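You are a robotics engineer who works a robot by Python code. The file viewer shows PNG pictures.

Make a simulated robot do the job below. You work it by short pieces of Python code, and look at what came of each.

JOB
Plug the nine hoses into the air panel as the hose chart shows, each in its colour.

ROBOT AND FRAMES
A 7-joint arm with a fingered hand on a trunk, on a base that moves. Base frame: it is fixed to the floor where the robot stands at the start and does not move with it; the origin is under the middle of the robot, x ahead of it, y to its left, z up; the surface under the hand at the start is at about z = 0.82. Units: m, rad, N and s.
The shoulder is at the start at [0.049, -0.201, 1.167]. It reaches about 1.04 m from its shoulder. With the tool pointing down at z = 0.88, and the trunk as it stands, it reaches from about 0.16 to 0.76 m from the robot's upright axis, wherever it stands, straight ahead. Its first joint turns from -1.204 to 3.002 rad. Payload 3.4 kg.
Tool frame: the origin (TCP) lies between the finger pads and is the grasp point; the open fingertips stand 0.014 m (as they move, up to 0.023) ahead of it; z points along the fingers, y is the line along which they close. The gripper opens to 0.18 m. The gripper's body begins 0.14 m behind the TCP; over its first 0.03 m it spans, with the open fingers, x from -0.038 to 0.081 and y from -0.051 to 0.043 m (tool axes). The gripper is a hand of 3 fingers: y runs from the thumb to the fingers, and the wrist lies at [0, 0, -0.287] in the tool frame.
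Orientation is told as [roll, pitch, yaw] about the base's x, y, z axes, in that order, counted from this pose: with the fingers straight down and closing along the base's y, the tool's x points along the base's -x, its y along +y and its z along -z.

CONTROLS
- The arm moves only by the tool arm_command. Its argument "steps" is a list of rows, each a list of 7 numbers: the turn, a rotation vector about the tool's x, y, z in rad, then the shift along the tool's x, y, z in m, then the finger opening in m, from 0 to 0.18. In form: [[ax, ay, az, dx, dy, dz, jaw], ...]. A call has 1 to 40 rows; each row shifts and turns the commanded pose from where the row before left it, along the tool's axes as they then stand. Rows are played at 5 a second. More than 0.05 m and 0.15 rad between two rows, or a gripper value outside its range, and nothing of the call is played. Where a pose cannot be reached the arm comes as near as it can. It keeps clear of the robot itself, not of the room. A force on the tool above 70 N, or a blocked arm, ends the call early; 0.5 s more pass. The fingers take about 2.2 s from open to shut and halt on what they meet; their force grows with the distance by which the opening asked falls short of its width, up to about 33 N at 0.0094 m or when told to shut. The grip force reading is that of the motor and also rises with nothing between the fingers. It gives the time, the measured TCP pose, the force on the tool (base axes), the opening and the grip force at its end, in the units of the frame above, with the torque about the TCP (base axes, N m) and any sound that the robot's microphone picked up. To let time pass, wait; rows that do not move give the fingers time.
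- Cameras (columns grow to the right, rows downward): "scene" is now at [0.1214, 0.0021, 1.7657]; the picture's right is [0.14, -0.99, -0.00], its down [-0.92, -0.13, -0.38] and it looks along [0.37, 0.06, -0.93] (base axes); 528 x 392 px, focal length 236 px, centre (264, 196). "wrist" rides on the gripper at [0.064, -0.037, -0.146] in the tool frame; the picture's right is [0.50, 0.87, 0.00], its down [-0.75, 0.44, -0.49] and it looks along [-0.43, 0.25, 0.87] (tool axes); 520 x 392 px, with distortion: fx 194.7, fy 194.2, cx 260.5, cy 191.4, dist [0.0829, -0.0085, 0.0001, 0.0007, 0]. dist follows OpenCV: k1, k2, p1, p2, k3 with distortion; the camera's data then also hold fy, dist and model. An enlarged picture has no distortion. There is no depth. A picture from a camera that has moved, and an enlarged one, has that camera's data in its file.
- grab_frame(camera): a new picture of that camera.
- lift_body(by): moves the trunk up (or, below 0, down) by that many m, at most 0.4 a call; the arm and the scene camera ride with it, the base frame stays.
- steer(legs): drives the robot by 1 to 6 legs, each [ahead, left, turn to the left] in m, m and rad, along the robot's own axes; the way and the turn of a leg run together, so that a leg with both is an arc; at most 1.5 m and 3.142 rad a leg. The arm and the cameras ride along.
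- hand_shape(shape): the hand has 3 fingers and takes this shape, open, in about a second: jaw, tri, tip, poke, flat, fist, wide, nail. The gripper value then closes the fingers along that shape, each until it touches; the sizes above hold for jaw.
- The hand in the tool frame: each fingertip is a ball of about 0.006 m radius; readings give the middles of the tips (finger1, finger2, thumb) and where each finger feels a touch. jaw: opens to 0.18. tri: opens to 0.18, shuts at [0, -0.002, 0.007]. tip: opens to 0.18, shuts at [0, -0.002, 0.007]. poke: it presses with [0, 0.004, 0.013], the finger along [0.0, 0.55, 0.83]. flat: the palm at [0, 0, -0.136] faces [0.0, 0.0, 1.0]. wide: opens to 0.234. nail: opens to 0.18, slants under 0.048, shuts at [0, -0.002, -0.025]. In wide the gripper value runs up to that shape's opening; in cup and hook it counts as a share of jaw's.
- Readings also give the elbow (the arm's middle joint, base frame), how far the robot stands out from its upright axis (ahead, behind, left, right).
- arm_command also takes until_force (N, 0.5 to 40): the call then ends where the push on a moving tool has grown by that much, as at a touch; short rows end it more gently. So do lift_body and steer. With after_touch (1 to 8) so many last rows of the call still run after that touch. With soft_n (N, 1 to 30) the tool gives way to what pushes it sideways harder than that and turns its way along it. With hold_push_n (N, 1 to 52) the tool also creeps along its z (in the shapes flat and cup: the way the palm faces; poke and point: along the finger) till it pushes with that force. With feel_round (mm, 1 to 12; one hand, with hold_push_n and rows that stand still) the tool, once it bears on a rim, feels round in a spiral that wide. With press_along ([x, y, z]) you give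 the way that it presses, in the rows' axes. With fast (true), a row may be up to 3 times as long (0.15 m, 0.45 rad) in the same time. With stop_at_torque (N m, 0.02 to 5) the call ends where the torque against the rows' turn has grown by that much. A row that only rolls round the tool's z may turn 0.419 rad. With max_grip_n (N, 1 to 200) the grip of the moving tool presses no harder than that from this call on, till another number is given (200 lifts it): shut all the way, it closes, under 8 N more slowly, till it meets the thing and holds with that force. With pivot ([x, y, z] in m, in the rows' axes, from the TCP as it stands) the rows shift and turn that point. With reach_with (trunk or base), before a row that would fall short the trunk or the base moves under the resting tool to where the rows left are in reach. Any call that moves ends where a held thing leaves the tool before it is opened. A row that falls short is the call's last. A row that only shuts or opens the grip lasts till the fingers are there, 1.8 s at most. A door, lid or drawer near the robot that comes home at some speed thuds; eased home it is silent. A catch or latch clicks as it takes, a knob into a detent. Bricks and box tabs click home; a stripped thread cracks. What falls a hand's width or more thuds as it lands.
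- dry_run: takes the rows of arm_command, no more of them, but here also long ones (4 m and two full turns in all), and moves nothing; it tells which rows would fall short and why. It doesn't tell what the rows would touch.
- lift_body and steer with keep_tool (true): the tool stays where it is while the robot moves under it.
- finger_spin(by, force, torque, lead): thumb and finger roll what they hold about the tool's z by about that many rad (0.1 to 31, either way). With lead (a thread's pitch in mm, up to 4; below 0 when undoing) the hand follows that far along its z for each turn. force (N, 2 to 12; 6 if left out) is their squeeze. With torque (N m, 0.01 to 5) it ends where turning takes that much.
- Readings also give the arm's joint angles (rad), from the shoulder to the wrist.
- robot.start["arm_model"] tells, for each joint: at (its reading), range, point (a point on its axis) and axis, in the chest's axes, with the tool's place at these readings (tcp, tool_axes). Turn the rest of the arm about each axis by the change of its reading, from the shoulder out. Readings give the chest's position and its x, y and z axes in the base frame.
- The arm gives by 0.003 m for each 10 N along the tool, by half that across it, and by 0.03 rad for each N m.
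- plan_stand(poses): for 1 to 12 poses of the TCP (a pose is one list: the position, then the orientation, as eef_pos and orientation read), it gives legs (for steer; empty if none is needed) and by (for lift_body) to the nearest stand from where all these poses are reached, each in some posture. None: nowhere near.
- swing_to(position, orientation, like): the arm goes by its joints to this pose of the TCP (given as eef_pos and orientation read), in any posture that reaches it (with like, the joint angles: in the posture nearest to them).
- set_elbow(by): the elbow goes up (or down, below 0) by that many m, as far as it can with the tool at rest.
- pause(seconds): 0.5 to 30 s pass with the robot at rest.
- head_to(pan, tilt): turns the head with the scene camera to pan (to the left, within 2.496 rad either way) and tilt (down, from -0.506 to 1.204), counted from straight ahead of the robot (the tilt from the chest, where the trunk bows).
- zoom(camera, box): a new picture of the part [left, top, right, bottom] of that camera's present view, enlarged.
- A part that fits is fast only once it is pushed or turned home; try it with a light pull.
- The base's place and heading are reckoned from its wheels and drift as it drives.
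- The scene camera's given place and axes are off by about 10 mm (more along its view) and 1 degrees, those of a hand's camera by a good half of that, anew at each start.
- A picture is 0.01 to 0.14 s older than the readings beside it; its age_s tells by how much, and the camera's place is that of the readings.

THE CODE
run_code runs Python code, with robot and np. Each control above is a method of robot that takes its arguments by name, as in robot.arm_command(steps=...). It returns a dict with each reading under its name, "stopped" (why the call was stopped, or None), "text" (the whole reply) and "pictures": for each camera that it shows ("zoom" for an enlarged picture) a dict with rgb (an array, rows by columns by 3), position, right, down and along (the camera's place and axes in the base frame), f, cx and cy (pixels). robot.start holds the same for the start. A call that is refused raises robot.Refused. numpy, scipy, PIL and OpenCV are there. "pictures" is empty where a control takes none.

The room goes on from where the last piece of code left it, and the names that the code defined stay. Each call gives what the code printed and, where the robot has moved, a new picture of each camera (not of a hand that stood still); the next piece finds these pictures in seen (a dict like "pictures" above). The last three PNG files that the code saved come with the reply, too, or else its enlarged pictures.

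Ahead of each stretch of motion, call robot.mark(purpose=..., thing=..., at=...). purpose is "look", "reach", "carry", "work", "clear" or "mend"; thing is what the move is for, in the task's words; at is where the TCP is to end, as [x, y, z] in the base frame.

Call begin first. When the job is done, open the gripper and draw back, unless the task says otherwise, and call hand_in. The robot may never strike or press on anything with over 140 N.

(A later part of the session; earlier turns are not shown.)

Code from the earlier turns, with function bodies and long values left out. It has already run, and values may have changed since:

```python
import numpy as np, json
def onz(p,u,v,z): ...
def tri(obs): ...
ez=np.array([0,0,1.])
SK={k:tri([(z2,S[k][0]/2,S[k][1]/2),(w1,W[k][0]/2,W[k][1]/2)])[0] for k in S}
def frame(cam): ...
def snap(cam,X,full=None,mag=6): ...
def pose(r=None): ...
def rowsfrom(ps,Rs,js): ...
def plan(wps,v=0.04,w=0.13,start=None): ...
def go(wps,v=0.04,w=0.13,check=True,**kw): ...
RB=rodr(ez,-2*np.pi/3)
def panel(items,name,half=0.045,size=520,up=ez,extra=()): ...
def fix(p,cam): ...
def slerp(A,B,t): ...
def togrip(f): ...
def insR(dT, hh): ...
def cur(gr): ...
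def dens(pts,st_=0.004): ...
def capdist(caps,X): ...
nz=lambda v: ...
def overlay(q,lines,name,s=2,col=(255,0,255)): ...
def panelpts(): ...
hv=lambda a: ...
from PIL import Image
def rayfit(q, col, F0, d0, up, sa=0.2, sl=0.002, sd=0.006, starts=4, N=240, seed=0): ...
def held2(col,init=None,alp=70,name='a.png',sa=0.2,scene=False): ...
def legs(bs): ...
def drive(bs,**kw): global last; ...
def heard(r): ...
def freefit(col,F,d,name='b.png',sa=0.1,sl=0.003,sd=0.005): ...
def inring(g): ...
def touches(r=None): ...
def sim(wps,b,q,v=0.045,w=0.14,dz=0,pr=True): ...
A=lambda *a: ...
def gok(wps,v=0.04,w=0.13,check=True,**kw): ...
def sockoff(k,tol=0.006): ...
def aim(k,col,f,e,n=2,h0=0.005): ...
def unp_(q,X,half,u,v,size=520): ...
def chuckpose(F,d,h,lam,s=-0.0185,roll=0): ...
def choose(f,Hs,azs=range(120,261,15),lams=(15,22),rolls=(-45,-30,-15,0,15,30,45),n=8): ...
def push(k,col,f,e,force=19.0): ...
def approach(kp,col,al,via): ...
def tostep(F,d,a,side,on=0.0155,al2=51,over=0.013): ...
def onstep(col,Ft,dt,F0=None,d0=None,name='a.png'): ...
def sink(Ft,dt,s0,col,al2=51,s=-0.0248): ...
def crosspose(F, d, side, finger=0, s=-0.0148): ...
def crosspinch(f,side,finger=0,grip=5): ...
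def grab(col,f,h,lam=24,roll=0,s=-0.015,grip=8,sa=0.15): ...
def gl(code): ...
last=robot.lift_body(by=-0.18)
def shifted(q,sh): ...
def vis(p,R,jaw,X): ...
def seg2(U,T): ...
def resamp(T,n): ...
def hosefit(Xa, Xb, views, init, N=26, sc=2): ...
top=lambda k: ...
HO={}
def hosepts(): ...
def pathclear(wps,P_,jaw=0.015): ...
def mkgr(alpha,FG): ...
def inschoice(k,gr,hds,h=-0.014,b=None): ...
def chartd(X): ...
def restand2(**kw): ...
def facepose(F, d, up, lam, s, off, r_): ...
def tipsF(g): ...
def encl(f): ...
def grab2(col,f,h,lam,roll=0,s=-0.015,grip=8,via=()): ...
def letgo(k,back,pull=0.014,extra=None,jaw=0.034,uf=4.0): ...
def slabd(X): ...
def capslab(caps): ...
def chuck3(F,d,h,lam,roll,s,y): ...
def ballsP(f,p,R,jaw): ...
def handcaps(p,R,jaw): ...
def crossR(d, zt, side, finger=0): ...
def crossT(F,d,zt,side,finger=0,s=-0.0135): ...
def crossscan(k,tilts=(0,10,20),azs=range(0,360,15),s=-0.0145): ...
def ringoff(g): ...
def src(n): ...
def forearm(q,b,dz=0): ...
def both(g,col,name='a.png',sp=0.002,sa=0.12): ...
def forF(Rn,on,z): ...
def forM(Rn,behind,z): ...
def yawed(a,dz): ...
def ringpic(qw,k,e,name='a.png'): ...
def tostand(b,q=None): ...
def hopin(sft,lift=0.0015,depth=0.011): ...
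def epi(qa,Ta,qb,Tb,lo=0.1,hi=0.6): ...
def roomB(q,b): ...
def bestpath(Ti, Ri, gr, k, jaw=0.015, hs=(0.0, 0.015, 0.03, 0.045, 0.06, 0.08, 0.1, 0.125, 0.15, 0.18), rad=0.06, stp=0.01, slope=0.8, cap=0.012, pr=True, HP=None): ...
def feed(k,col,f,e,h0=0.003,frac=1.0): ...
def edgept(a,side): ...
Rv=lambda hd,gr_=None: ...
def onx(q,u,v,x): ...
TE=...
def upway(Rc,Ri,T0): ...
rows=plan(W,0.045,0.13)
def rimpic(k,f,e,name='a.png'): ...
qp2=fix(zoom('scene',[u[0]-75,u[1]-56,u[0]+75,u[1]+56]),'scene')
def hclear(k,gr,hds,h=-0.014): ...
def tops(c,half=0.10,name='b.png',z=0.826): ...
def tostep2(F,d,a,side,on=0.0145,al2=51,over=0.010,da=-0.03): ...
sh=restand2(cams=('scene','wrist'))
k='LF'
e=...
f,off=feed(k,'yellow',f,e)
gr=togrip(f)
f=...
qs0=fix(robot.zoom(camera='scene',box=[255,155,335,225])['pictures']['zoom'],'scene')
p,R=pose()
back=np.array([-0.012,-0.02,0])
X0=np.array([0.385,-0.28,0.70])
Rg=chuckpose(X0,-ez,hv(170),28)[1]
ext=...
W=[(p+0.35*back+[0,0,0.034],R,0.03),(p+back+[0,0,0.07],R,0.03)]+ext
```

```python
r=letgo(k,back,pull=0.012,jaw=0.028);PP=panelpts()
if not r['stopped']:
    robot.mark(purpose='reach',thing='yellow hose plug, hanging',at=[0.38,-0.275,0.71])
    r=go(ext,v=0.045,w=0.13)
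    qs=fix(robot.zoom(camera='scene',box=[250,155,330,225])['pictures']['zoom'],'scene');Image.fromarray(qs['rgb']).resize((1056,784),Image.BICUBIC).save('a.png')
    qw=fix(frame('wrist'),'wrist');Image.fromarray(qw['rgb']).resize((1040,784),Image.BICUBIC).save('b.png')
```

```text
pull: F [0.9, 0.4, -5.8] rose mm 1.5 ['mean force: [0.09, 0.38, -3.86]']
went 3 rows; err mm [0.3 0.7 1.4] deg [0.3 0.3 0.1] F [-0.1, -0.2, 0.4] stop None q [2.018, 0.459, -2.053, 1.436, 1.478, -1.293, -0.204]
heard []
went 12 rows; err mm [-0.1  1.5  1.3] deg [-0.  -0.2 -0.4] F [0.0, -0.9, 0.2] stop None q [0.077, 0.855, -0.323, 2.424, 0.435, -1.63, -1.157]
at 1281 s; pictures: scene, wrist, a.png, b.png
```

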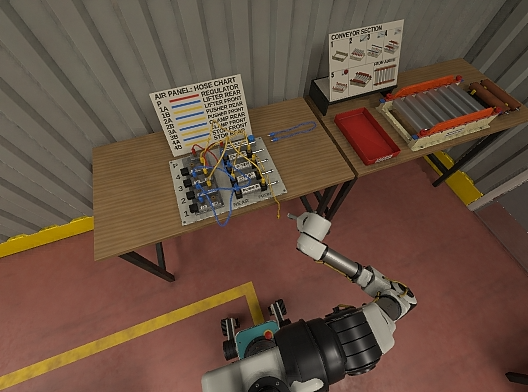

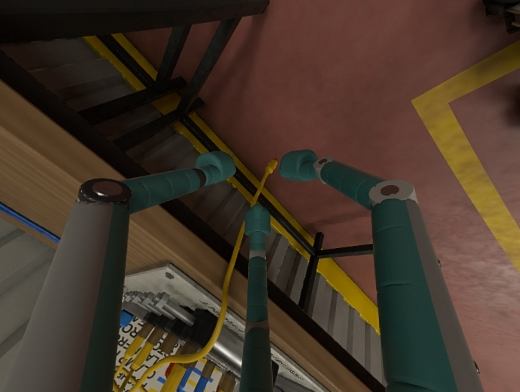

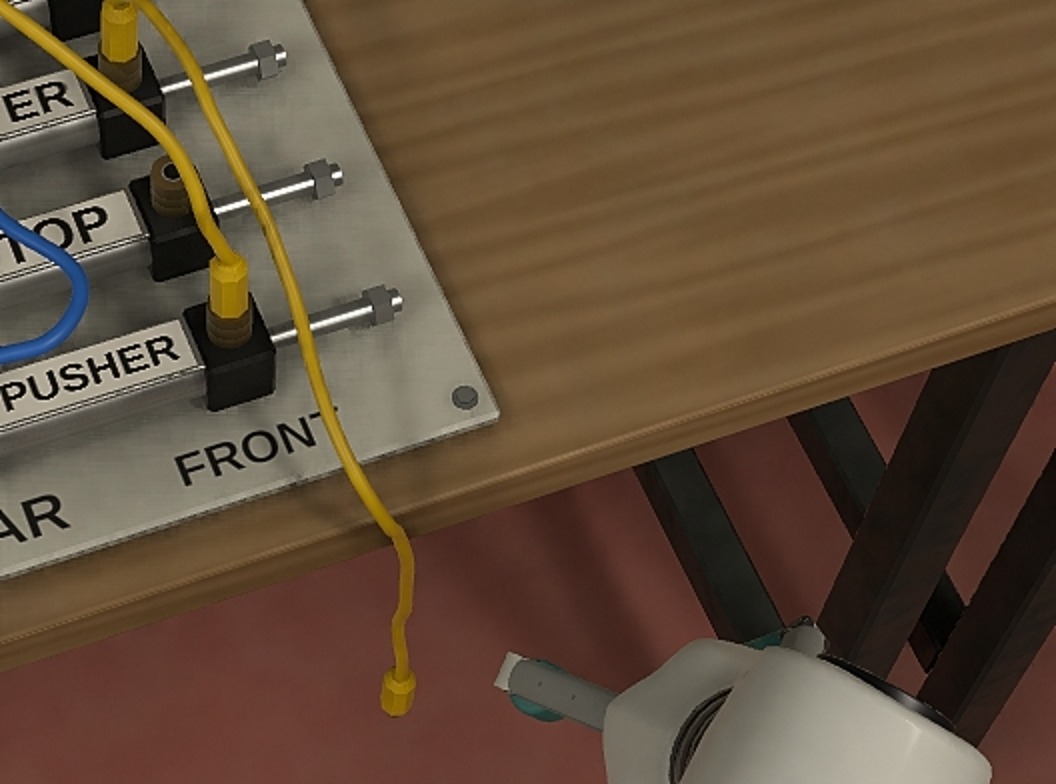

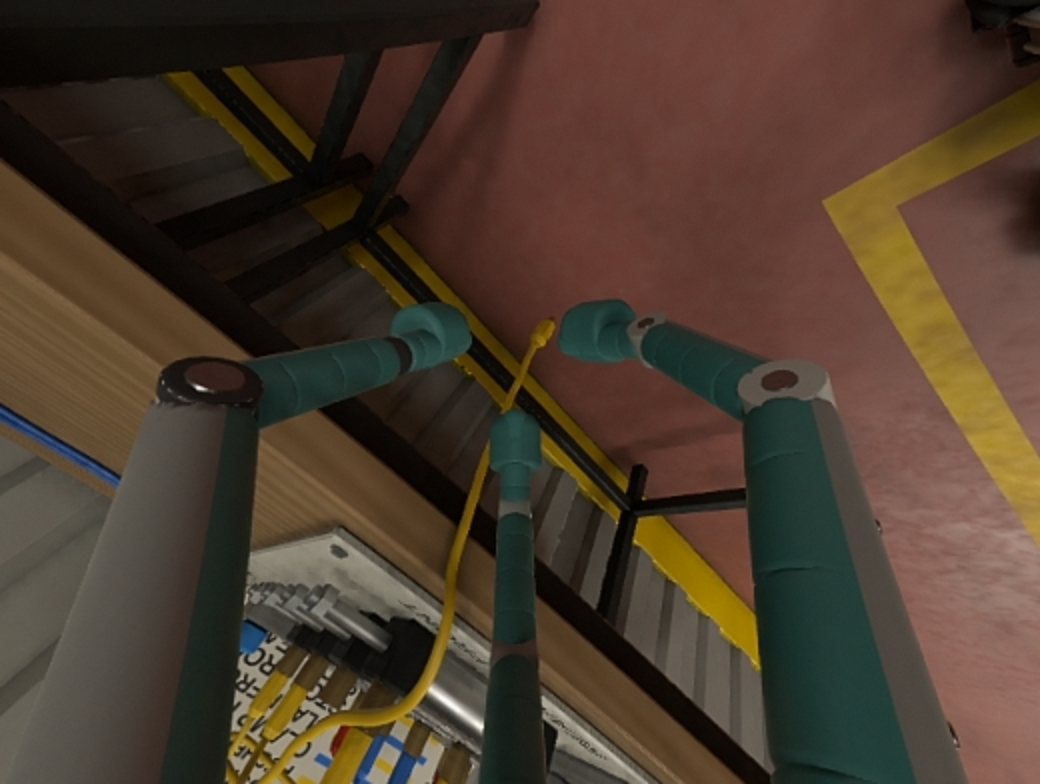

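```python
X,res=tri([(qs,398/2,692/2),(qw,543/2,334/2)]);print(X,res)
qz=fix(snap('wrist',X,mag=5),'wrist');qz2=fix(snap('scene',X),'scene');up=-(pose()[1]@RB.T)[:,1]
c=qz['position'];g=rayfit(qz,'yellow',c+(X-0.013*ez-c)/0.975,-ez,up,sa=0.25,sl=0.003,sd=0.004);gq=g;g=(c+0.975*(g[0]-c),g[1],g[2]);print(g)
panel([(qz,[gq],gq[0]-0.012*g[1]),(qz2,[g],g[0]-0.012*g[1])],'b.png',half=0.03,up=up)
Tw=[(535,347),(522,380),(507,407),(485,460),(467,520),(452,580),(445,640),(420,690),(380,715)]
Ts=[(400,672),(398,630),(407,600),(402,535),(360,480),(320,395),(295,300),(262,210),(200,90),(150,10)]
EE=epi(qw,Tw,qs,Ts,0.1,0.5);print(EE)
qp=fix(robot.zoom(camera='scene',box=[165,120,295,230])['pictures']['zoom'],'scene');overlay(qp,list(HO.values()),'a.png')
```

```text
[ 0.42157474 -0.20443571  0.59212175] [np.float64(7.92268000538493e-05), np.float64(7.922680005393673e-05)]
scores [37.5, 37.5, 37.5, 37.4] ang [0.  0.1 0.  0. ] (array([ 0.42397389, -0.20423632,  0.57576131]), array([-0.0056689 ,  0.00749736, -0.99995583]), np.float64(-0.07177695893886442))
[[[0.422, -0.204, 0.613]], [[0.417, -0.199, 0.658]], [[0.416, -0.198, 0.69]], [[0.408, -0.195, 0.743]], [[0.401, -0.188, 0.786]], [[0.393, -0.183, 0.819]], [[0.382, -0.177, 0.844]], [[0.399, -0.166, 0.864], [0.401, -0.165, 0.864], [0.403, -0.163, 0.864]], [[0.432, -0.159, 0.88], [0.434, -0.158, 0.88], [0.436, -0.156, 0.88]]]
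at 1281 s; pictures: b.png, a.png
```

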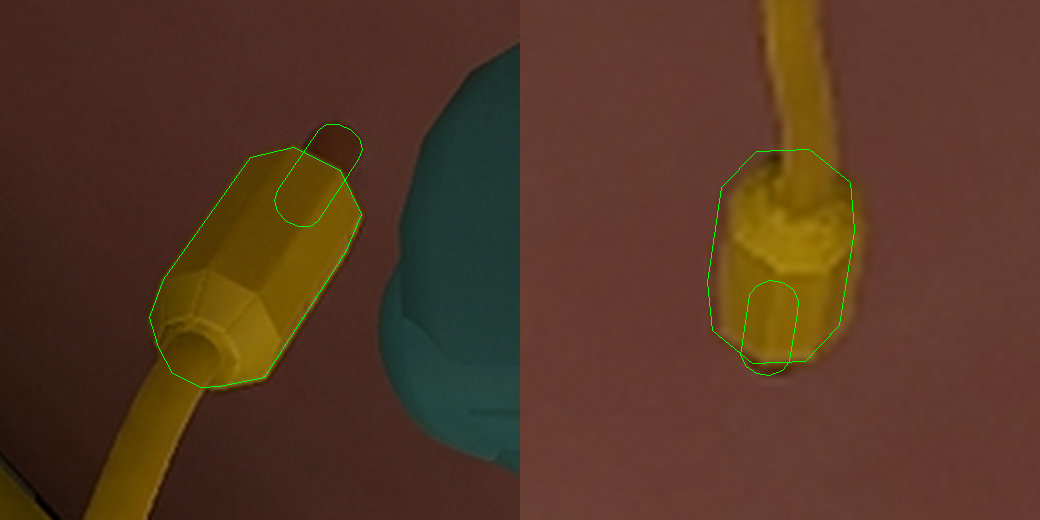

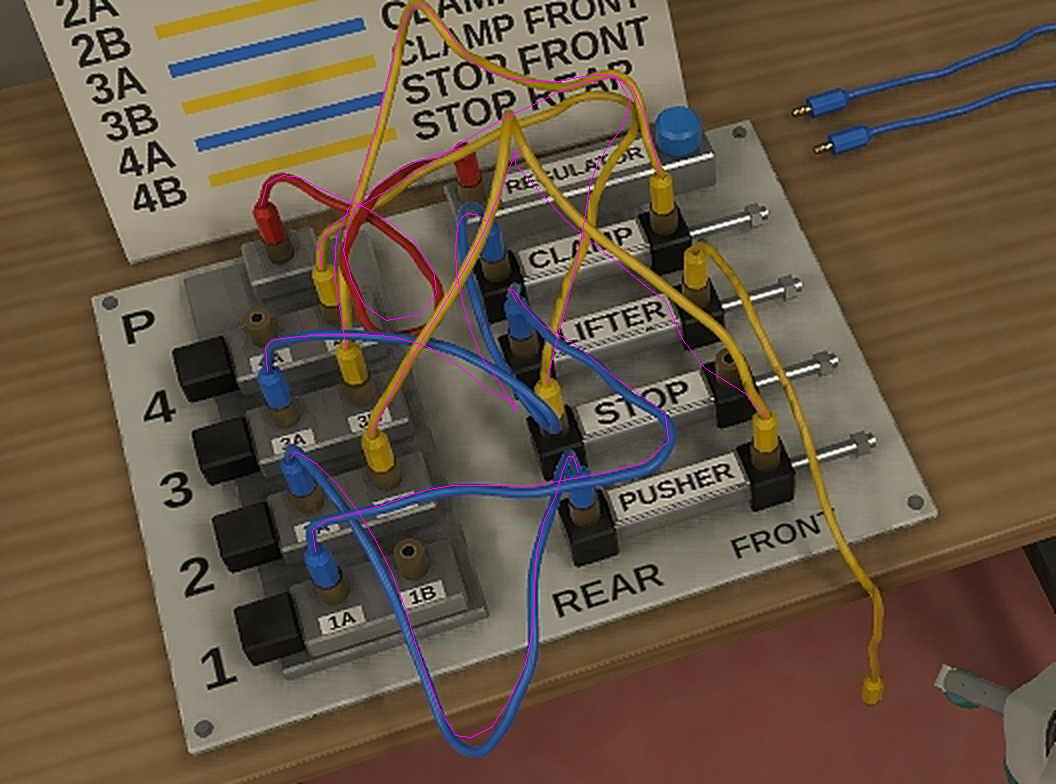

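```python
qp2s=shifted(qp2,sh)
T3=[(268,368),(272,345),(310,337),(380,337),(440,348),(490,372),(535,402),(558,425),(545,420),(510,385),(485,330),(468,270),(464,220),(475,210),(492,228)]
T3b=[(300,378),(360,382),(440,395),(510,418),(570,455),(603,495),(590,510),(550,480),(510,420),(485,330),(465,258),(445,245)]
print(epi(qp,T3,qp2s,T3b,0.8,1.4))
T2=[(375,432),(400,380),(440,310),(480,240),(502,170),(510,118),(530,165),(570,220),(630,265),(700,315),(740,360),(762,410)]
T2b=[(300,520),(360,480),(440,425),(500,380),(560,315),(605,255),(618,210),(612,175),(597,195),(600,230),(625,275),(670,320),(720,370),(765,420),(778,460),(770,505)]
print(epi(qp,T2,qp2s,T2b,0.8,1.4))
print(HO['1A'].round(3)[:14]);print(HO['2A'].round(3)[:14])
```

```text
[[], [], [[0.444, 0.099, 1.133], [0.446, 0.099, 1.131], [0.561, 0.115, 0.986], [0.565, 0.115, 0.981], [0.569, 0.116, 0.976], [0.573, 0.116, 0.97], [0.577, 0.117, 0.965], [0.582, 0.117, 0.96], [0.586, 0.118, 0.954]], [[0.456, 0.069, 1.106], [0.459, 0.07, 1.102], [0.462, 0.07, 1.098], [0.465, 0.07, 1.094], [0.468, 0.07, 1.091], [0.471, 0.07, 1.087], [0.474, 0.071, 1.083], [0.481, 0.071, 1.073], [0.484, 0.071, 1.071], [0.546, 0.076, 0.99], [0.551, 0.076, 0.984], [0.555, 0.076, 0.98], [0.559, 0.077, 0.974], [0.563, 0.077, 0.969], [0.567, 0.077, 0.964], [0.572, 0.078, 0.958], [0.576, 0.078, 0.952], [0.58, 0.078, 0.947], [0.585, 0.079, 0.941]], [[0.482, 0.044, 1.053], [0.485, 0.044, 1.049], [0.488, 0.044, 1.044], [0.491, 0.044, 1.04], [0.495, 0.044, 1.036], [0.498, 0.044, 1.031], [0.501, 0.044, 1.027], [0.509, 0.044, 1.017], [0.567, 0.045, 0.94], [0.572, 0.045, 0.934], [0.577, 0.046, 0.927], [0.581, 0.046, 0.922], [0.586, 0.046, 0.916], [0.591, 0.046, 0.909], [0.595, 0.046, 0.903], [0.6, 0.046, 0.897], [0.605, 0.046, 0.89], [0.609, 0.046, 0.884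], [0.615, 0.046, 0.878], [0.62, 0.046, 0.871]], [[0.476, 0.021, 1.031], [0.479, 0.021, 1.026], [0.482, 0.021, 1.022], [0.486, 0.021, 1.017], [0.517, 0.021, 0.973], [0.52, 0.021, 0.969], [0.677, 0.017, 0.753], [0.684, 0.017, 0.745], [0.69, 0.017, 0.736], [0.696, 0.017, 0.727], [0.703, 0.017, 0.717], [0.71, 0.017, 0.709], [0.717, 0.017, 0.699]], [[0.473, 0.001, 0.997], [0.51, -0.001, 0.945], [0.513, -0.001, 0.94], [0.516, -0.001, 0.936]], [[0.479, -0.009, 0.961], [0.482, -0.01, 0.957], [0.485, -0.01, 0.952], [0.489, -0.01, 0.947], [0.492, -0.01, 0.942], [0.496, -0.011, 0.936]], [[0.473, -0.002, 0.978], [0.48, -0.003, 0.967], [0.483, -0.003, 0.963], [0.487, -0.003, 0.957], [0.49, -0.003, 0.952], [0.494, -0.004, 0.946]], [[0.474, 0.013, 1.016], [0.477, 0.012, 1.013], [0.481, 0.012, 1.008], [0.514, 0.011, 0.961], [0.518, 0.011, 0.956], [0.741, 0.003, 0.641]], [[0.554, 0.017, 0.965], [0.557, 0.017, 0.961]], [[0.594, 0.018, 0.973]], [[0.633, 0.012, 0.972]], [[0.655, 0.004, 0.953], [0.661, 0.003, 0.947], [0.667, 0.003, 0.941], [0.672, 0.003, 0.934]], [[0.649, -0.004, 0.94], [0.653, -0.004, 0.937]]]
[[[0.53, 0.095, 0.924], [0.533, 0.095, 0.919]], [[0.53, 0.071, 0.968], [0.533, 0.072, 0.964]], [[0.537, 0.039, 1.014]], [[0.466, 0.012, 1.148], [0.469, 0.012, 1.145], [0.473, 0.012, 1.14], [0.557, 0.008, 1.04]], [[0.576, -0.012, 1.07], [0.581, -0.012, 1.065]], [[0.605, -0.024, 1.078], [0.615, -0.025, 1.068]], [[0.595, -0.029, 1.049], [0.603, -0.03, 1.039]], [[0.563, -0.043, 1.034], [0.567, -0.044, 1.028], [0.572, -0.044, 1.023], [0.608, -0.049, 0.98], [0.611, -0.049, 0.977]], [[0.531, -0.069, 1.022], [0.536, -0.07, 1.017], [0.54, -0.071, 1.011], [0.651, -0.09, 0.871]], [[0.509, -0.103, 0.992], [0.513, -0.104, 0.986], [0.718, -0.153, 0.707]], [[0.496, -0.123, 0.958]], [[0.483, -0.133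, 0.918]]]
[[ 0.466  0.144  0.911]
 [ 0.468  0.141  0.932]
 [ 0.461  0.13   0.948]
 [ 0.455  0.114  0.959]
 [ 0.449  0.096  0.969]
 [ 0.442  0.081  0.982]
 [ 0.434  0.069  0.996]
 [ 0.425  0.055  1.009]
 [ 0.417  0.036  1.013]
 [ 0.41   0.017  1.015]
 [ 0.406 -0.004  1.017]
 [ 0.404 -0.024  1.019]
 [ 0.405 -0.045  1.018]
 [ 0.417 -0.061  1.013]]
[[0.534 0.148 0.911]
 [0.526 0.142 0.929]
 [0.513 0.138 0.945]
 [0.497 0.128 0.953]
 [0.478 0.12  0.957]
 [0.46  0.111 0.953]
 [0.442 0.106 0.944]
 [0.426 0.102 0.933]
 [0.409 0.1   0.921]
 [0.391 0.099 0.911]
 [0.372 0.097 0.903]
 [0.353 0.095 0.897]
 [0.334 0.089 0.901]
 [0.323 0.081 0.917]]
at 1281 s; pictures: none, as the robot has not moved
```

```python
HO['3A']=np.array([top('3A'),(0.6,0.146,0.945),(0.575,0.116,0.968),(0.548,0.076,0.987),(0.515,0.044,1.005),(0.487,0.021,1.005),(0.473,0.001,0.995),(0.474,-0.009,0.97),(0.49,-0.003,0.955),(0.515,0.011,0.958),(0.554,0.017,0.965),(0.594,0.018,0.973),(0.633,0.012,0.972),(0.66,0.003,0.947),top('CR')])
HO['2B']=np.array([top('2B'),(0.532,0.072,0.966),(0.537,0.039,1.014),(0.557,0.008,1.04),(0.578,-0.012,1.067),(0.608,-0.024,1.075),(0.598,-0.029,1.045),(0.566,-0.044,1.03),(0.535,-0.07,1.018),(0.51,-0.103,0.99),(0.496,-0.123,0.958),top('PF')])
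k='1B';grT=mkgr(73,[0.5,-3.5,23.5]);bb=np.array(last['robot x, y, heading'])
def whohits(T,Ri,jaw=0.015):
    caps=handcaps(T,Ri,jaw);out=[]
    for a_ in HO:
        X_=dens(HO[a_],0.003);D=np.array([capdist([c_],X_) for c_ in caps])-0.003;i,j=np.unravel_index(D.argmin(),D.shape)
        if D[i,j]<0.004: out.append('%s:%d f%d.%d z%.3f'%(a_,D[i,j]*1000,i//4,i%4,X_[j,2]))
    return out
for hd in range(120,281,20):
    Ri=insR(grT[1],hv(hd+180));Ti=SK[k]+[0,0,0.004]-Ri@(grT[0]+0.0145*grT[1]);print(hd,end=' ')
    Wp,m=bestpath(Ti,Ri,grT,k);print('    ',whohits(Ti,Ri),whohits(Ti-[0,0,0.018],Ri),int(1000*capdist(handcaps(Ti-[0,0,0.018],Ri,0.027),PP[np.linalg.norm((PP-SK[k])[:,:2],axis=1)>0.0095]).min()))
```

```text
120 clear [-6, -7, -5, 0, 12, 14, 19, 33, 45, 68] offsets [(0, 0), (0, -10), (0, -20), (10, -20), (20, -20), (20, -20), (20, -20), (20, -20), (20, -20), (20, -20)]
     ['1A:-6 f2.2 z0.999'] ['1A:-3 f2.3 z0.995'] 5
140 clear [-1, 0, -5, 1, 13, 15, 19, 34, 46, 69] offsets [(0, 0), (10, 0), (10, -10), (20, -10), (30, -10), (30, -10), (30, -10), (30, -10), (30, -10), (30, -10)]
     ['2A:0 f1.2 z0.955', '1A:-1 f2.3 z1.005'] ['2A:-3 f1.2 z0.954', '1A:-7 f2.3 z0.999'] 17
160 clear [-9, 0, 0, -3, 8, 10, 15, 33, 46, 69] offsets [(0, 0), (0, -10), (10, -10), (20, -10), (30, -10), (30, -10), (30, -10), (30, -10), (30, -10), (30, -10)]
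     ['2A:-9 f1.2 z0.956'] ['2A:-6 f1.2 z0.956'] 16
180 clear [-3, -2, 7, 3, 0, 1, 14, 31, 50, 71] offsets [(0, 0), (0, -10), (0, -20), (0, -20), (0, -30), (10, -20), (10, -20), (10, -20), (10, -20), (10, -20)]
     ['2A:-3 f1.2 z0.957'] ['2A:-3 f0.2 z0.926', '1A:1 f1.2 z0.945'] 8
200 clear [-5, -5, 0, 4, -3, 3, 15, 32, 52, 76] offsets [(0, 0), (0, -10), (0, -20), (0, -20), (0, -20), (10, -10), (10, -10), (10, -10), (10, -10), (10, -10)]
     ['2A:1 f1.2 z0.955', '1A:-5 f1.2 z0.951'] ['1A:-10 f1.2 z0.949'] 3
220 clear [-6, -10, -7, 2, 9, 14, 22, 40, 53, 74] offsets [(0, 0), (10, 0), (20, 0), (30, 0), (30, 0), (30, 0), (30, 0), (30, 0), (30, 0), (30, 0)]
     ['2A:0 f1.0 z0.952', '1A:-6 f1.2 z0.954'] ['1A:-2 f0.3 z1.013'] 5
240 clear [-3, -4, 0, 5, 11, 15, 23, 36, 51, 72] offsets [(0, 0), (0, -10), (10, -10), (20, -10), (20, -10), (20, -10), (20, -10), (20, -10), (20, -10), (20, -10)]
     ['2A:-3 f1.0 z0.947', '1A:1 f1.2 z0.958'] ['2A:0 f1.2 z0.945'] 12
260 clear [-8, -1, -3, -1, 5, 19, 29, 42, 59, 80] offsets [(0, 0), (0, -10), (10, -10), (10, -10), (10, 0), (10, 0), (10, 0), (10, 0), (10, 0), (10, 0)]
     ['2A:-8 f1.0 z0.944'] ['2A:-9 f1.2 z0.941'] 18
280 clear [-10, -8, 0, -6, 4, 12, 28, 45, 62, 84] offsets [(0, 0), (10, 0), (20, 0), (20, 10), (10, 10), (10, 10), (10, 10), (10, 10), (10, 10), (10, 10)]
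     ['3A:-10 f0.3 z1.004', '2A:0 f1.0 z0.943', '2B:2 f3.1 z1.045'] ['3A:-11 f0.3 z1.004', '2A:-2 f1.2 z0.938', '1A:1 f1.3 z0.997', '2B:-11 f3.1 z1.035'] 18
at 1281 s; pictures: none, as the robot has not moved
```

```python
hd=180;Ri=insR(grT[1],hv(hd+180));Ti=SK[k]+[0,0,0.004]-Ri@(grT[0]+0.0145*grT[1]);Wp,m=bestpath(Ti,Ri,grT,k,pr=False)
Hs=dens(np.array([e_[0] for e_ in EE]),0.003)
out=choose(g,Hs,azs=(160,175,190),lams=(29,),rolls=(-15,0,15),n=4)
AZ,LAM,RO=178,29,0
pc,Rc=chuckpose(g[0],g[1],hv(AZ),LAM,-0.015,RO);RG=Rc@RB.T;pre=pc-0.022*RG[:,1]-0.016*RG[:,2];print(pre)
W0=[(pre+[-0.06,-0.012,0.055],Rc,0.042),(pre,Rc,0.042)]
print(min(pathclear(W0,Hs,0.042)),min(pathclear(W0+[(pc,Rc,None)],TE,0.042)))
Rm=insR(grT[1],hv(150+180))
def upway2(Rc,Ri): return [(np.array([0.345,-0.21,0.65]),Rc,None),(np.array([0.32,-0.225,0.80]),Rc,None),(np.array([0.34,-0.23,1.0]),slerp(Rc,Rm,0.6),None),(np.array([0.45,-0.2,1.16]),Rm,None),(np.array([0.515,-0.06,1.225]),slerp(Rm,Ri,0.4),None),(Wp[0]+[0.005,-0.015,0.05],Ri,None)]
W=[(pc,Rc,None)]+upway2(Rc,Ri)+[(w_,Ri,None) for w_ in Wp[1:]]
rows=plan(W,0.047,0.14);print(len(rows));print(robot.dry_run(steps=rows)['text'])
print(pathclear(W,hosepts())[-40:],min(pathclear(W,TE)))
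```

```text
[[ 12.2 175.   29.    0.   16.6 -24.    0.7   9.6  -1.3]
 [ 12.  175.   29.  -15.   15.1 -24.    0.7  -5.4  -1.5]
 [ 11.9 190.   29.  -15.   15.5 -25.    0.7  -2.7  -1.8]
 [ 11.8 190.   29.    0.   16.  -25.    0.7  12.3  -1.6]]
[ 0.39279867 -0.20332369  0.59987633]
17 15
63
Traceback (most recent call last):
  File "code512", line 11, in <module>
    rows=plan(W,0.047,0.14);print(len(rows));print(robot.dry_run(steps=rows)['text'])
                                                   ~~~~~~~~~~~~~^^^^^^^^^^^^
Refused: the rows must be a list of 1 to 40 entries
at 1281 s; pictures: none, as the robot has not moved
```

```python
p,R=pose();W=[(pre,Rc,None),(pc,Rc,None)]+upway2(Rc,Ri)+[(w_,Ri,None) for w_ in (Wp[3],Wp[6],Ti-[0,0,0.02])]
rows=rowsfrom([p]+[w_[0] for w_ in W],[R]+[w_[1] for w_ in W],[0.02]*(len(W)+1));print(robot.dry_run(steps=rows)['text'])
print(pathclear(W,hosepts())[-40:],min(pathclear(W,TE)))
print(len(plan(upway2(Rc,Ri)+[(Wp[3],Ri,None)],0.042,0.13,start=(pc,Rc))))
```

```text
every row is in reach
fingertips at the last pose, as now bent (base frame): [[0.441, 0.091, 0.888], [0.481, 0.114, 0.9], [0.48, 0.067, 0.899]]
[169, 173, 176, 178, 179, 179, 179, 174, 168, 162, 158, 154, 151, 149, 145, 142, 139, 135, 130, 126, 123, 119, 114, 108, 100, 86, 73, 58, 45, 32, 21, 10, 0, -8, -1, 8, 4, -4, -7, -3] 15
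26
at 1281 s; pictures: scene, wrist
```

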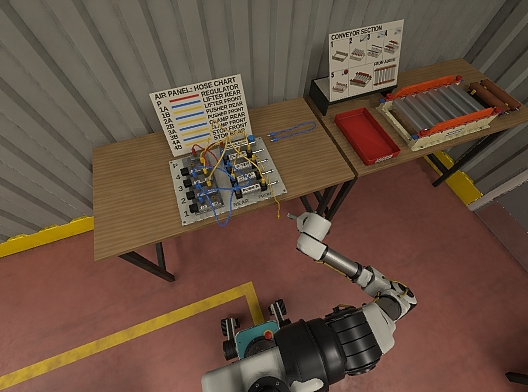

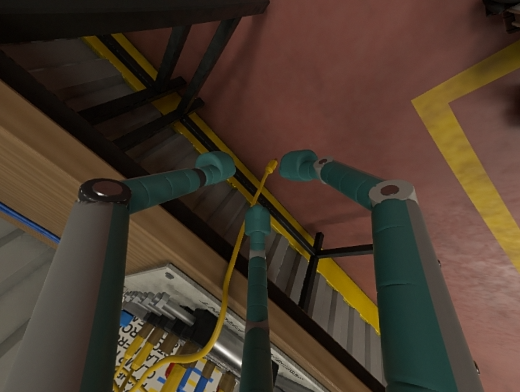

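```python
robot.mark(purpose='reach',thing='yellow hose plug, hanging',at=pc.tolist())
r=gok(W0,v=0.03,w=0.1)
g=freefit('yellow',g[0],g[1],sa=0.1,sl=0.005,sd=0.006);inring(g)
```

```text
went 7 rows; err mm [ 1.  -2.5 -0.1] deg [-0.2  0.4  0.2] F [0.2, 0.4, 0.4] stop None q [0.202, 0.635, -0.581, 1.88, 0.248, -1.203, -1.337]
scores [28.9, 28.9, 28.6] ang [0.  0.1 0.2] F [ 0.419  -0.2043  0.5806] d [ 0.03  0.01 -1.  ] moved [-5.  -0.   4.8]
axis in tip plane [ 2.2 24.1] s -24.8 [ 0.   -0.46  0.89]
at 1283 s; pictures: scene, wrist, b.png
```

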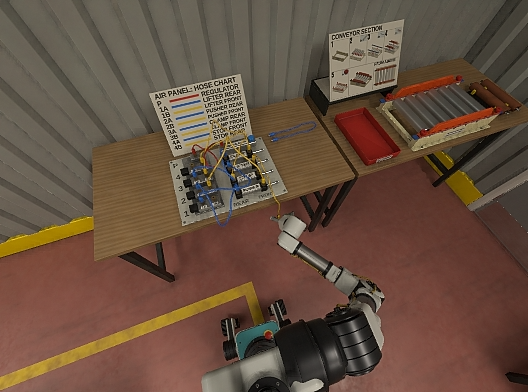

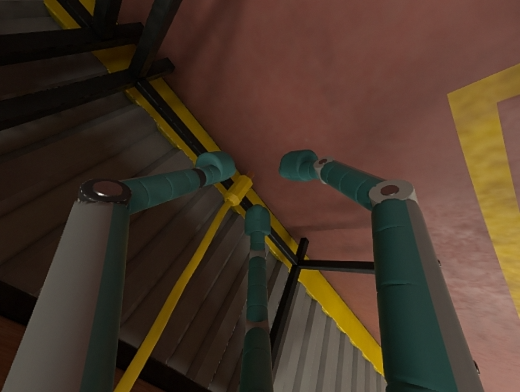

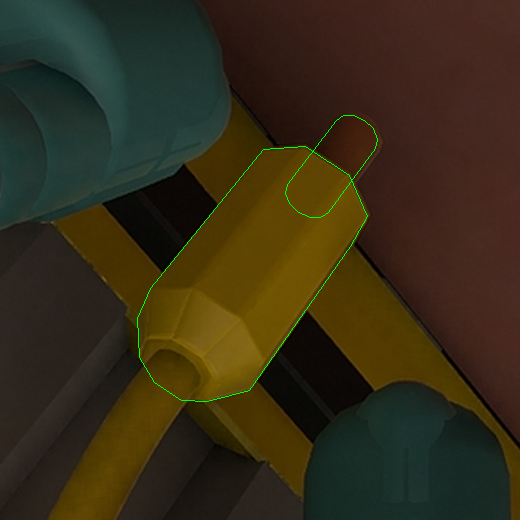

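```python
f=grab2('yellow',g,hv(AZ),LAM,roll=RO,s=-0.016,grip=7)
if f is not None and touches()==3 and last['gripper_width']>0.006:
    gr=togrip(f);gm=(0.5*(gr[0]+grT[0]),nz(gr[1]+grT[1]))
    Ri=insR(gm[1],hv(hd+180));Ti=SK[k]+[0,0,0.004]-Ri@(gm[0]+0.0145*gm[1]);Wp,m=bestpath(Ti,Ri,gm,k)
    robot.mark(purpose='carry',thing='yellow hose plug to 1B',at=(Ti-[0,0,0.018]).tolist())
    r=gok(upway2(pose()[1],Ri)+[(Wp[2],Ri,None)],v=0.042,w=0.13,check=False)
    f=held2('yellow',init=cur(gr));gr=togrip(f);e=sockoff(k,0.008)
    overlay(fix(frame('wrist'),'wrist'),[dens(HO[a_],0.005) for a_ in ('1A','2A','3A')]+[[SK[k],SK[k]+[0,0,0.06]]],'b.png')
```

```text
went 2 rows; err mm [-0.8  1.3 -0.7] deg [ 0.3 -0.6  0.3] F [0.9, -0.1, -0.8] stop None q [0.243, 0.616, -0.592, 1.834, 0.246, -1.187, -1.347]
scores [41.5, 41.5, 41.5] ang [0. 0. 0.] F [ 0.4205 -0.2056  0.5799] d [ 0.01  0.01 -1.  ] moved [ 1.5 -1.4 -0.6]
axis in tip plane [-2.4  3.7] s -16.7 [ 0.   -0.48  0.87]
went 1 rows; err mm [-0.5 -1.5 -0.4] deg [ 0.2  0.4 -0.2] F [0.5, 0.4, -0.3] stop None q [0.241, 0.625, -0.59, 1.834, 0.25, -1.173, -1.356]
scores [40.3, 40.2, 40.2] ang [0.  0.  0.1] F [ 0.422  -0.2053  0.5799] d [ 0.01  0.01 -1.  ] moved [ 1.8  0.3 -0.7]
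axis in tip plane [1.9 3.3] s -16.8 [ 0.   -0.49  0.87]
  p [0.4154, -0.2067, 0.602] F [-0.1, 1.1, 0.3] T [-0.05, 0.03, 0.02] w 0.016 g 7.3
  tipsG [[1.1, -10.7, 6.0], [10.0, 4.6, 6.6], [-11.6, 7.1, 5.8]]
  > mean force: [-0.06, -0.13, 0.1]
  touchG [[-1.1, -7.5, 8.0], [5.6, 4.4, 6.1], [-8.3, 4.3, 5.2]]
scores [26.4, 26.1, 26.1, 25.9] ang [0.  0.1 0.1 0.1] k 0.974 | tilt 6.7 G: F [-1.7 -4.8 23.4] alpha 66.4 side -0.3 ball dist [12.7 11.7 10.8] ball s [-13.7 -19.3 -20.9]
clear [-2, -3, 7, 5, 0, 0, 13, 30, 50, 71] offsets [(0, 0), (0, -10), (0, -20), (0, -30), (0, -30), (10, -20), (10, -20), (10, -20), (10, -20), (10, -20)]
went 26 rows; err mm [-0.8 -1.6  2.2] deg [-0.4  0.1 -0.2] F [-1.0, -0.3, 0.3] stop None q [1.981, 0.405, -1.613, 1.768, 1.52, -1.515, -0.719]
scores [27.6, 27.6, 27.6, 27.5] ang [0.  0.1 0.1 0.1] k 0.973 | tilt 7.8 G: F [-3.5 -6.4 25.4] alpha 63.0 side -4.8 ball dist [12.7 11.7 11.2] ball s [-15.4 -22.8 -21.7]

no sockets seen
at 1295 s; pictures: scene, wrist, a.png, b.png
```

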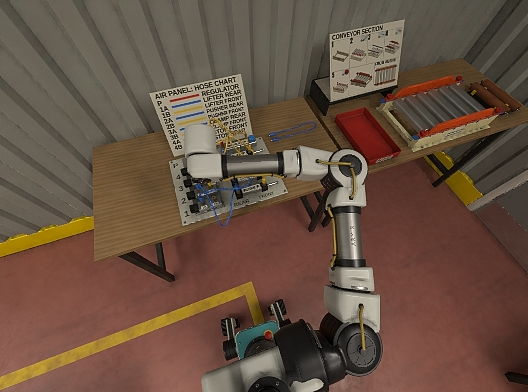

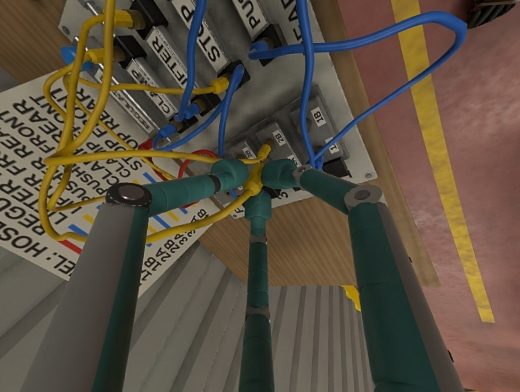

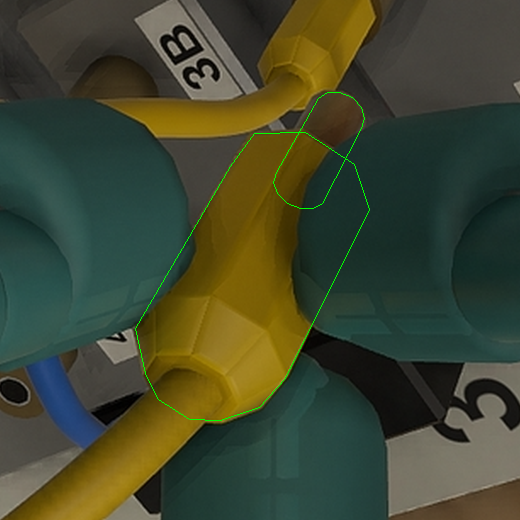

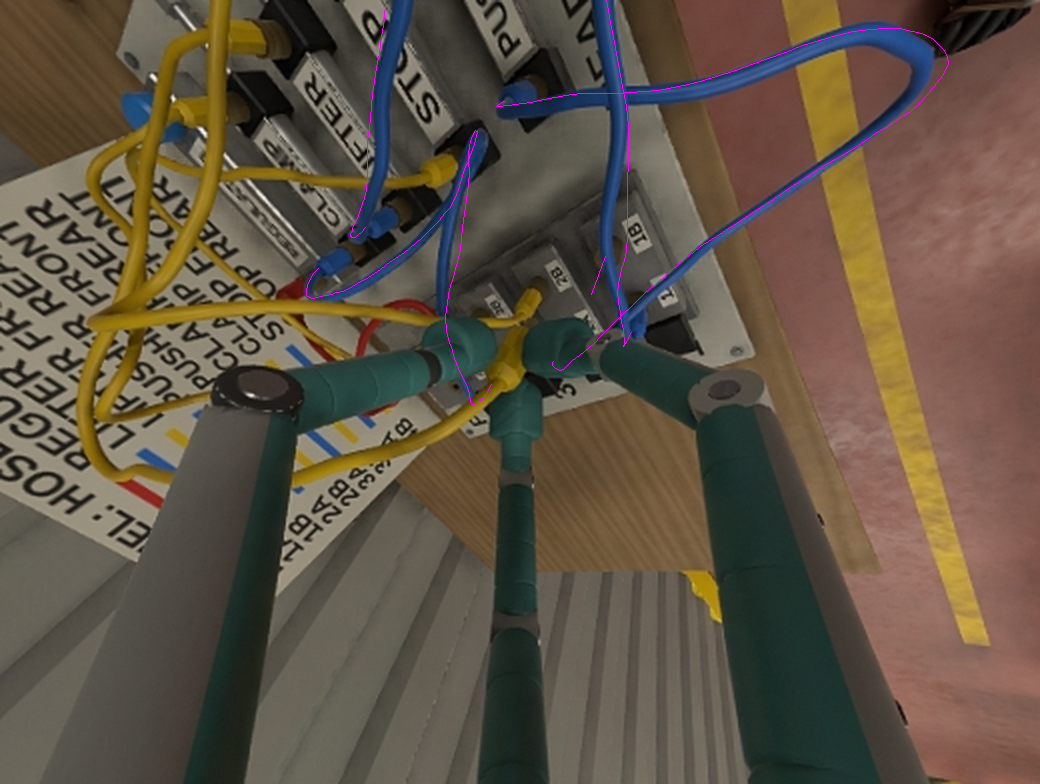

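```python
w1=np.clip(np.sin(np.linspace(0,np.pi,26)*1.9),0,1)[:,None]*(np.arange(26)<13)[:,None];HO['1A']=HO['1A']+w1*np.array([0.008,-0.002,0])
for hd_ in (150,165,180,195,225,240):
    Ri=insR(gr[1],hv(hd_+180));Ti=SK[k]+[0,0,0.004]-Ri@(gr[0]+0.0145*gr[1]);print(hd_,end=' ')
    Wp,m=bestpath(Ti,Ri,gr,k,rad=0.04);print('    ',whohits(Ti,Ri),whohits(Ti-[0,0,0.018],Ri),int(1000*capdist(handcaps(Ti-[0,0,0.018],Ri,0.027),PP[np.linalg.norm((PP-SK[k])[:,:2],axis=1)>0.0095]).min()))
```

```text
150 clear [-7, -3, -5, -6, 6, 15, 21, 34, 46, 69] offsets [(0, 0), (10, 0), (10, -10), (20, -10), (30, -10), (30, -10), (30, -10), (30, -10), (30, -10), (30, -10)]
     ['2A:-7 f1.2 z0.957', '1A:-4 f2.3 z1.009'] ['2A:-6 f1.2 z0.956'] 17
165 clear [-8, -1, 6, 2, -1, 0, 13, 28, 45, 68] offsets [(0, 0), (0, -10), (0, -20), (0, -20), (-10, -20), (0, -10), (0, -10), (0, -10), (0, -10), (0, -10)]
     ['2A:-6 f1.0 z0.957', '1A:-8 f2.3 z1.010'] ['2A:-1 f0.2 z0.923', '1A:-4 f2.3 z1.009'] 12
180 clear [-4, -3, 1, 5, -1, 1, 14, 33, 45, 68] offsets [(0, 0), (0, -10), (0, -20), (0, -30), (10, -30), (20, -20), (20, -20), (20, -20), (20, -20), (20, -20)]
     ['2A:-4 f0.2 z0.928', '1A:-3 f1.0 z0.952'] ['2A:-5 f0.2 z0.921', '1A:-9 f1.2 z0.951'] 7
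195 clear [-8, -5, 0, 1, -3, 5, 16, 34, 46, 69] offsets [(0, 0), (0, -10), (10, -10), (20, -10), (20, -20), (30, -10), (30, -10), (30, -10), (30, -10), (30, -10)]
     ['2A:-1 f1.0 z0.954', '1A:-8 f1.0 z0.954'] ['2A:3 f1.2 z0.953', '1A:-4 f1.2 z0.952'] 5
225 clear [-5, -10, -7, 1, 6, 14, 25, 42, 53, 74] offsets [(0, 0), (10, 0), (20, 0), (30, 0), (30, 0), (30, 0), (30, 0), (30, 0), (30, 0), (30, 0)]
     ['3A:0 f2.3 z1.005', '2A:-5 f1.0 z0.950', '1A:0 f0.3 z1.015'] ['3A:3 f2.3 z1.005', '2A:-4 f0.3 z0.974', '1A:0 f0.3 z1.015'] 9
240 clear [-9, -9, -4, 4, 12, 18, 27, 39, 53, 74] offsets [(0, 0), (10, 0), (20, 0), (30, 0), (30, 0), (30, 0), (30, 0), (30, 0), (30, 0), (30, 0)]
     ['3A:0 f2.3 z1.005', '2A:-9 f1.0 z0.947', '1A:0 f0.3 z1.015'] ['3A:0 f2.3 z1.005', '2A:-7 f1.2 z0.944', '1A:-1 f3.1 z1.003'] 14
at 1295 s; pictures: none, as the robot has not moved
```

```python
Ri=insR(gr[1],hv(hd+180));Ti=SK[k]+[0,0,0.004]-Ri@(gr[0]+0.0145*gr[1])
W=[(Ti+o_,Ri,None) for o_ in ([0.018,-0.02,0.095],[0.01,-0.026,0.062],[0.002,-0.024,0.04],[0.001,-0.012,0.02],[0.001,-0.004,0.008])]
r=gok(W,v=0.018,check=False)
f=held2('yellow',init=cur(gr));gr=togrip(f);e=sockoff(k,0.008)
print('tip off',((f[0]+0.0142*f[1]-SK[k]-e)*1000).round(1))
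qr,tz=rimpic(k,f,e,'b.png')
```

```text
went 8 rows; err mm [-1.7 -2.4  0.2] deg [-0.2 -0.2  0.1] F [-0.8, -1.6, 1.1] stop None q [1.801, 0.466, -1.744, 1.979, 1.159, -1.335, -0.471]
scores [26.0, 25.7, 25.5, 21.2] ang [0.  0.3 0.1 0.2] k 0.972 | tilt 3.7 G: F [-3.6 -5.9 26.3] alpha 66.5 side -3.3 ball dist [12.6 11.4 10.8] ball s [-16.7 -22.6 -22.3]

socket offset mm [1.6 1.5 0. ] ['4A'] [1]
tip off [-0.7 -7.4 11.9]
ring px [517. 406.] tip px [432. 421.]
at 1302 s; pictures: scene, wrist, a.png, b.png
```

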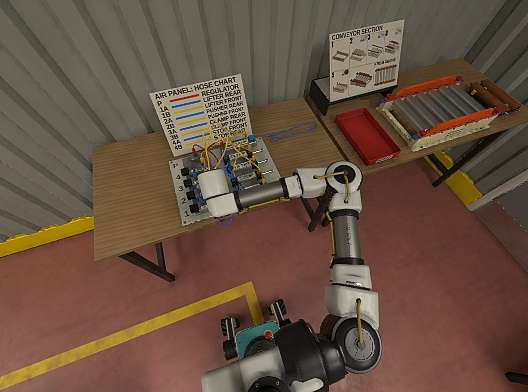

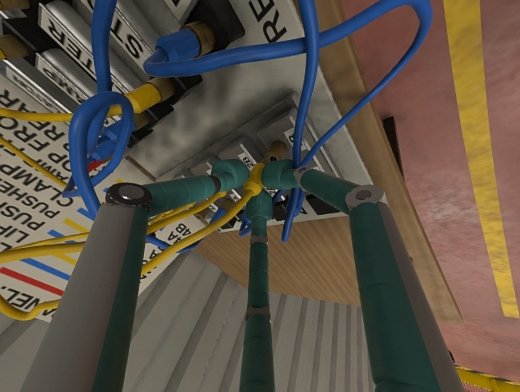

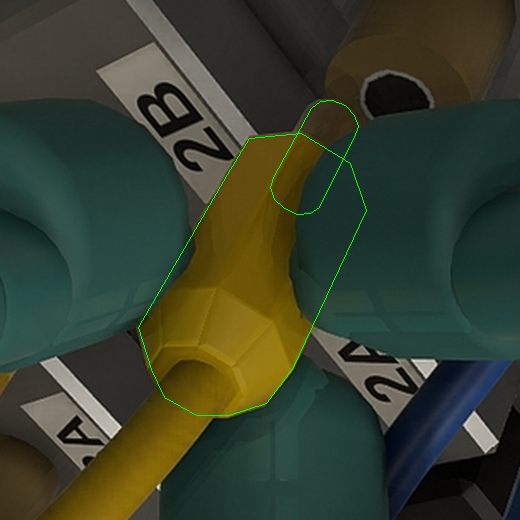

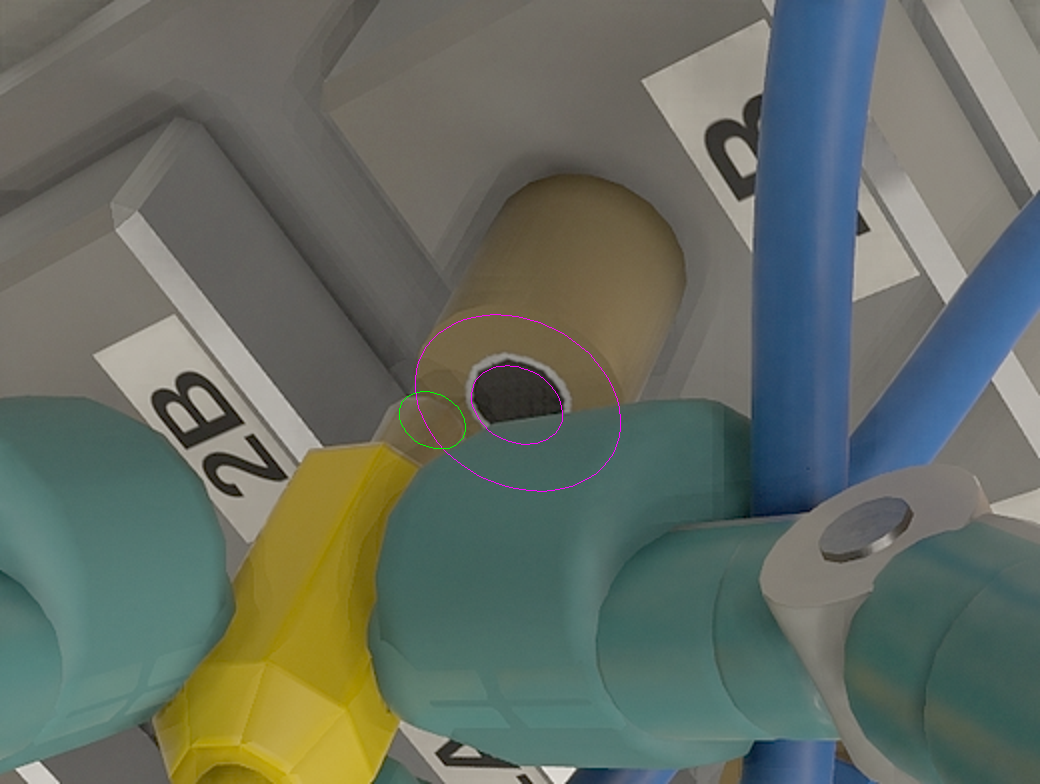

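```python
e=onz(qr,518/2,400/2,SK[k][2])-SK[k];print(e)
f=held2('yellow',init=cur(gr),name=None);gr=togrip(f)
f,off=feed(k,'yellow',f,e);gr=togrip(f)
if off[2]<-0.004 and np.linalg.norm(off[:2])<0.003:
    robot.mark(purpose='work',thing='yellow plug into 1B',at=(pose()[0]-[0,0,0.009]).tolist())
    ok=push(k,'yellow',f,e);print(ok)
    f=held2('yellow',init=cur(gr),sa=0.1,scene=True);print('tip off',((f[0]+0.0142*f[1]-SK[k]-e)*1000).round(1))
else: qr,tz=rimpic(k,f,e,'b.png')
```

```text
[0.00115855 0.00101713 0.        ]
scores [26.9, 26.8, 26.7, 26.3] ang [0.  0.1 0.1 0.1] k 0.973 | tilt 4.1 G: F [-3.5 -5.8 26.3] alpha 66.9 side -3.3 ball dist [12.6 11.3 11. ] ball s [-16.8 -22.6 -22.3]
went 2 rows; err mm [ 0.1  1.3 -0.1] deg [ 0.3  0.1 -0.2] F [-1.2, -1.8, 0.9] stop None q [1.801, 0.407, -1.735, 1.89, 1.244, -1.36, -0.529]
scores [27.6, 27.3, 27.2, 27.2] ang [0.  0.1 0.2 0.1] k 0.974 | tilt 2.3 G: F [-3.4 -4.6 25.1] alpha 69.1 side -2.9 ball dist [12.7 11.7 10.9] ball s [-15.6 -20.3 -20.5]
tip off [1.4 1.2 4.8]
went 6 rows; err mm [-0.2 -0.5 10.7] deg [0.  0.2 0. ] F [-1.1, -1.5, 2.2] stop stopped in row 6: the force on the tool changed by as much as was asked; the commanded pose now lies on the row's line, as far along as the tool got q [1.794, 0.41, -1.737, 1.894, 1.234, -1.356, -0.527]
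  p [0.4638, 0.0964, 0.9212] F [-1.1, -1.5, 2.2] T [0.03, 0.03, 0.03] w 0.0142 g 6.8
  tipsG [[-1.5, -10.4, 6.3], [7.8, 2.9, 5.8], [-12.2, 7.3, 7.1]]
  touchG [[-1.5, -6.4, 7.2], [4.6, 2.1, 6.2], [-10.0, 5.7, 5.9]]
  > stopped in row 6: the force on the tool changed by as much as was asked; the commanded pose now lies on the row's line, as far along as the tool got
scores [27.1, 27.1, 27.0, 25.1] ang [0.  0.1 0.1 0.4] k 0.971 | tilt 4.8 G: F [-3.1 -4.2 25.8] alpha 71.3 side -1.5 ball dist [12.2 10.3 10.9] ball s [-16.5 -21.5 -21.2]
tip off mm [1.3 0.3 0.2]
ring px [514. 406.] tip px [502. 416.]
at 1307 s; pictures: scene, wrist, a.png, b.png
```

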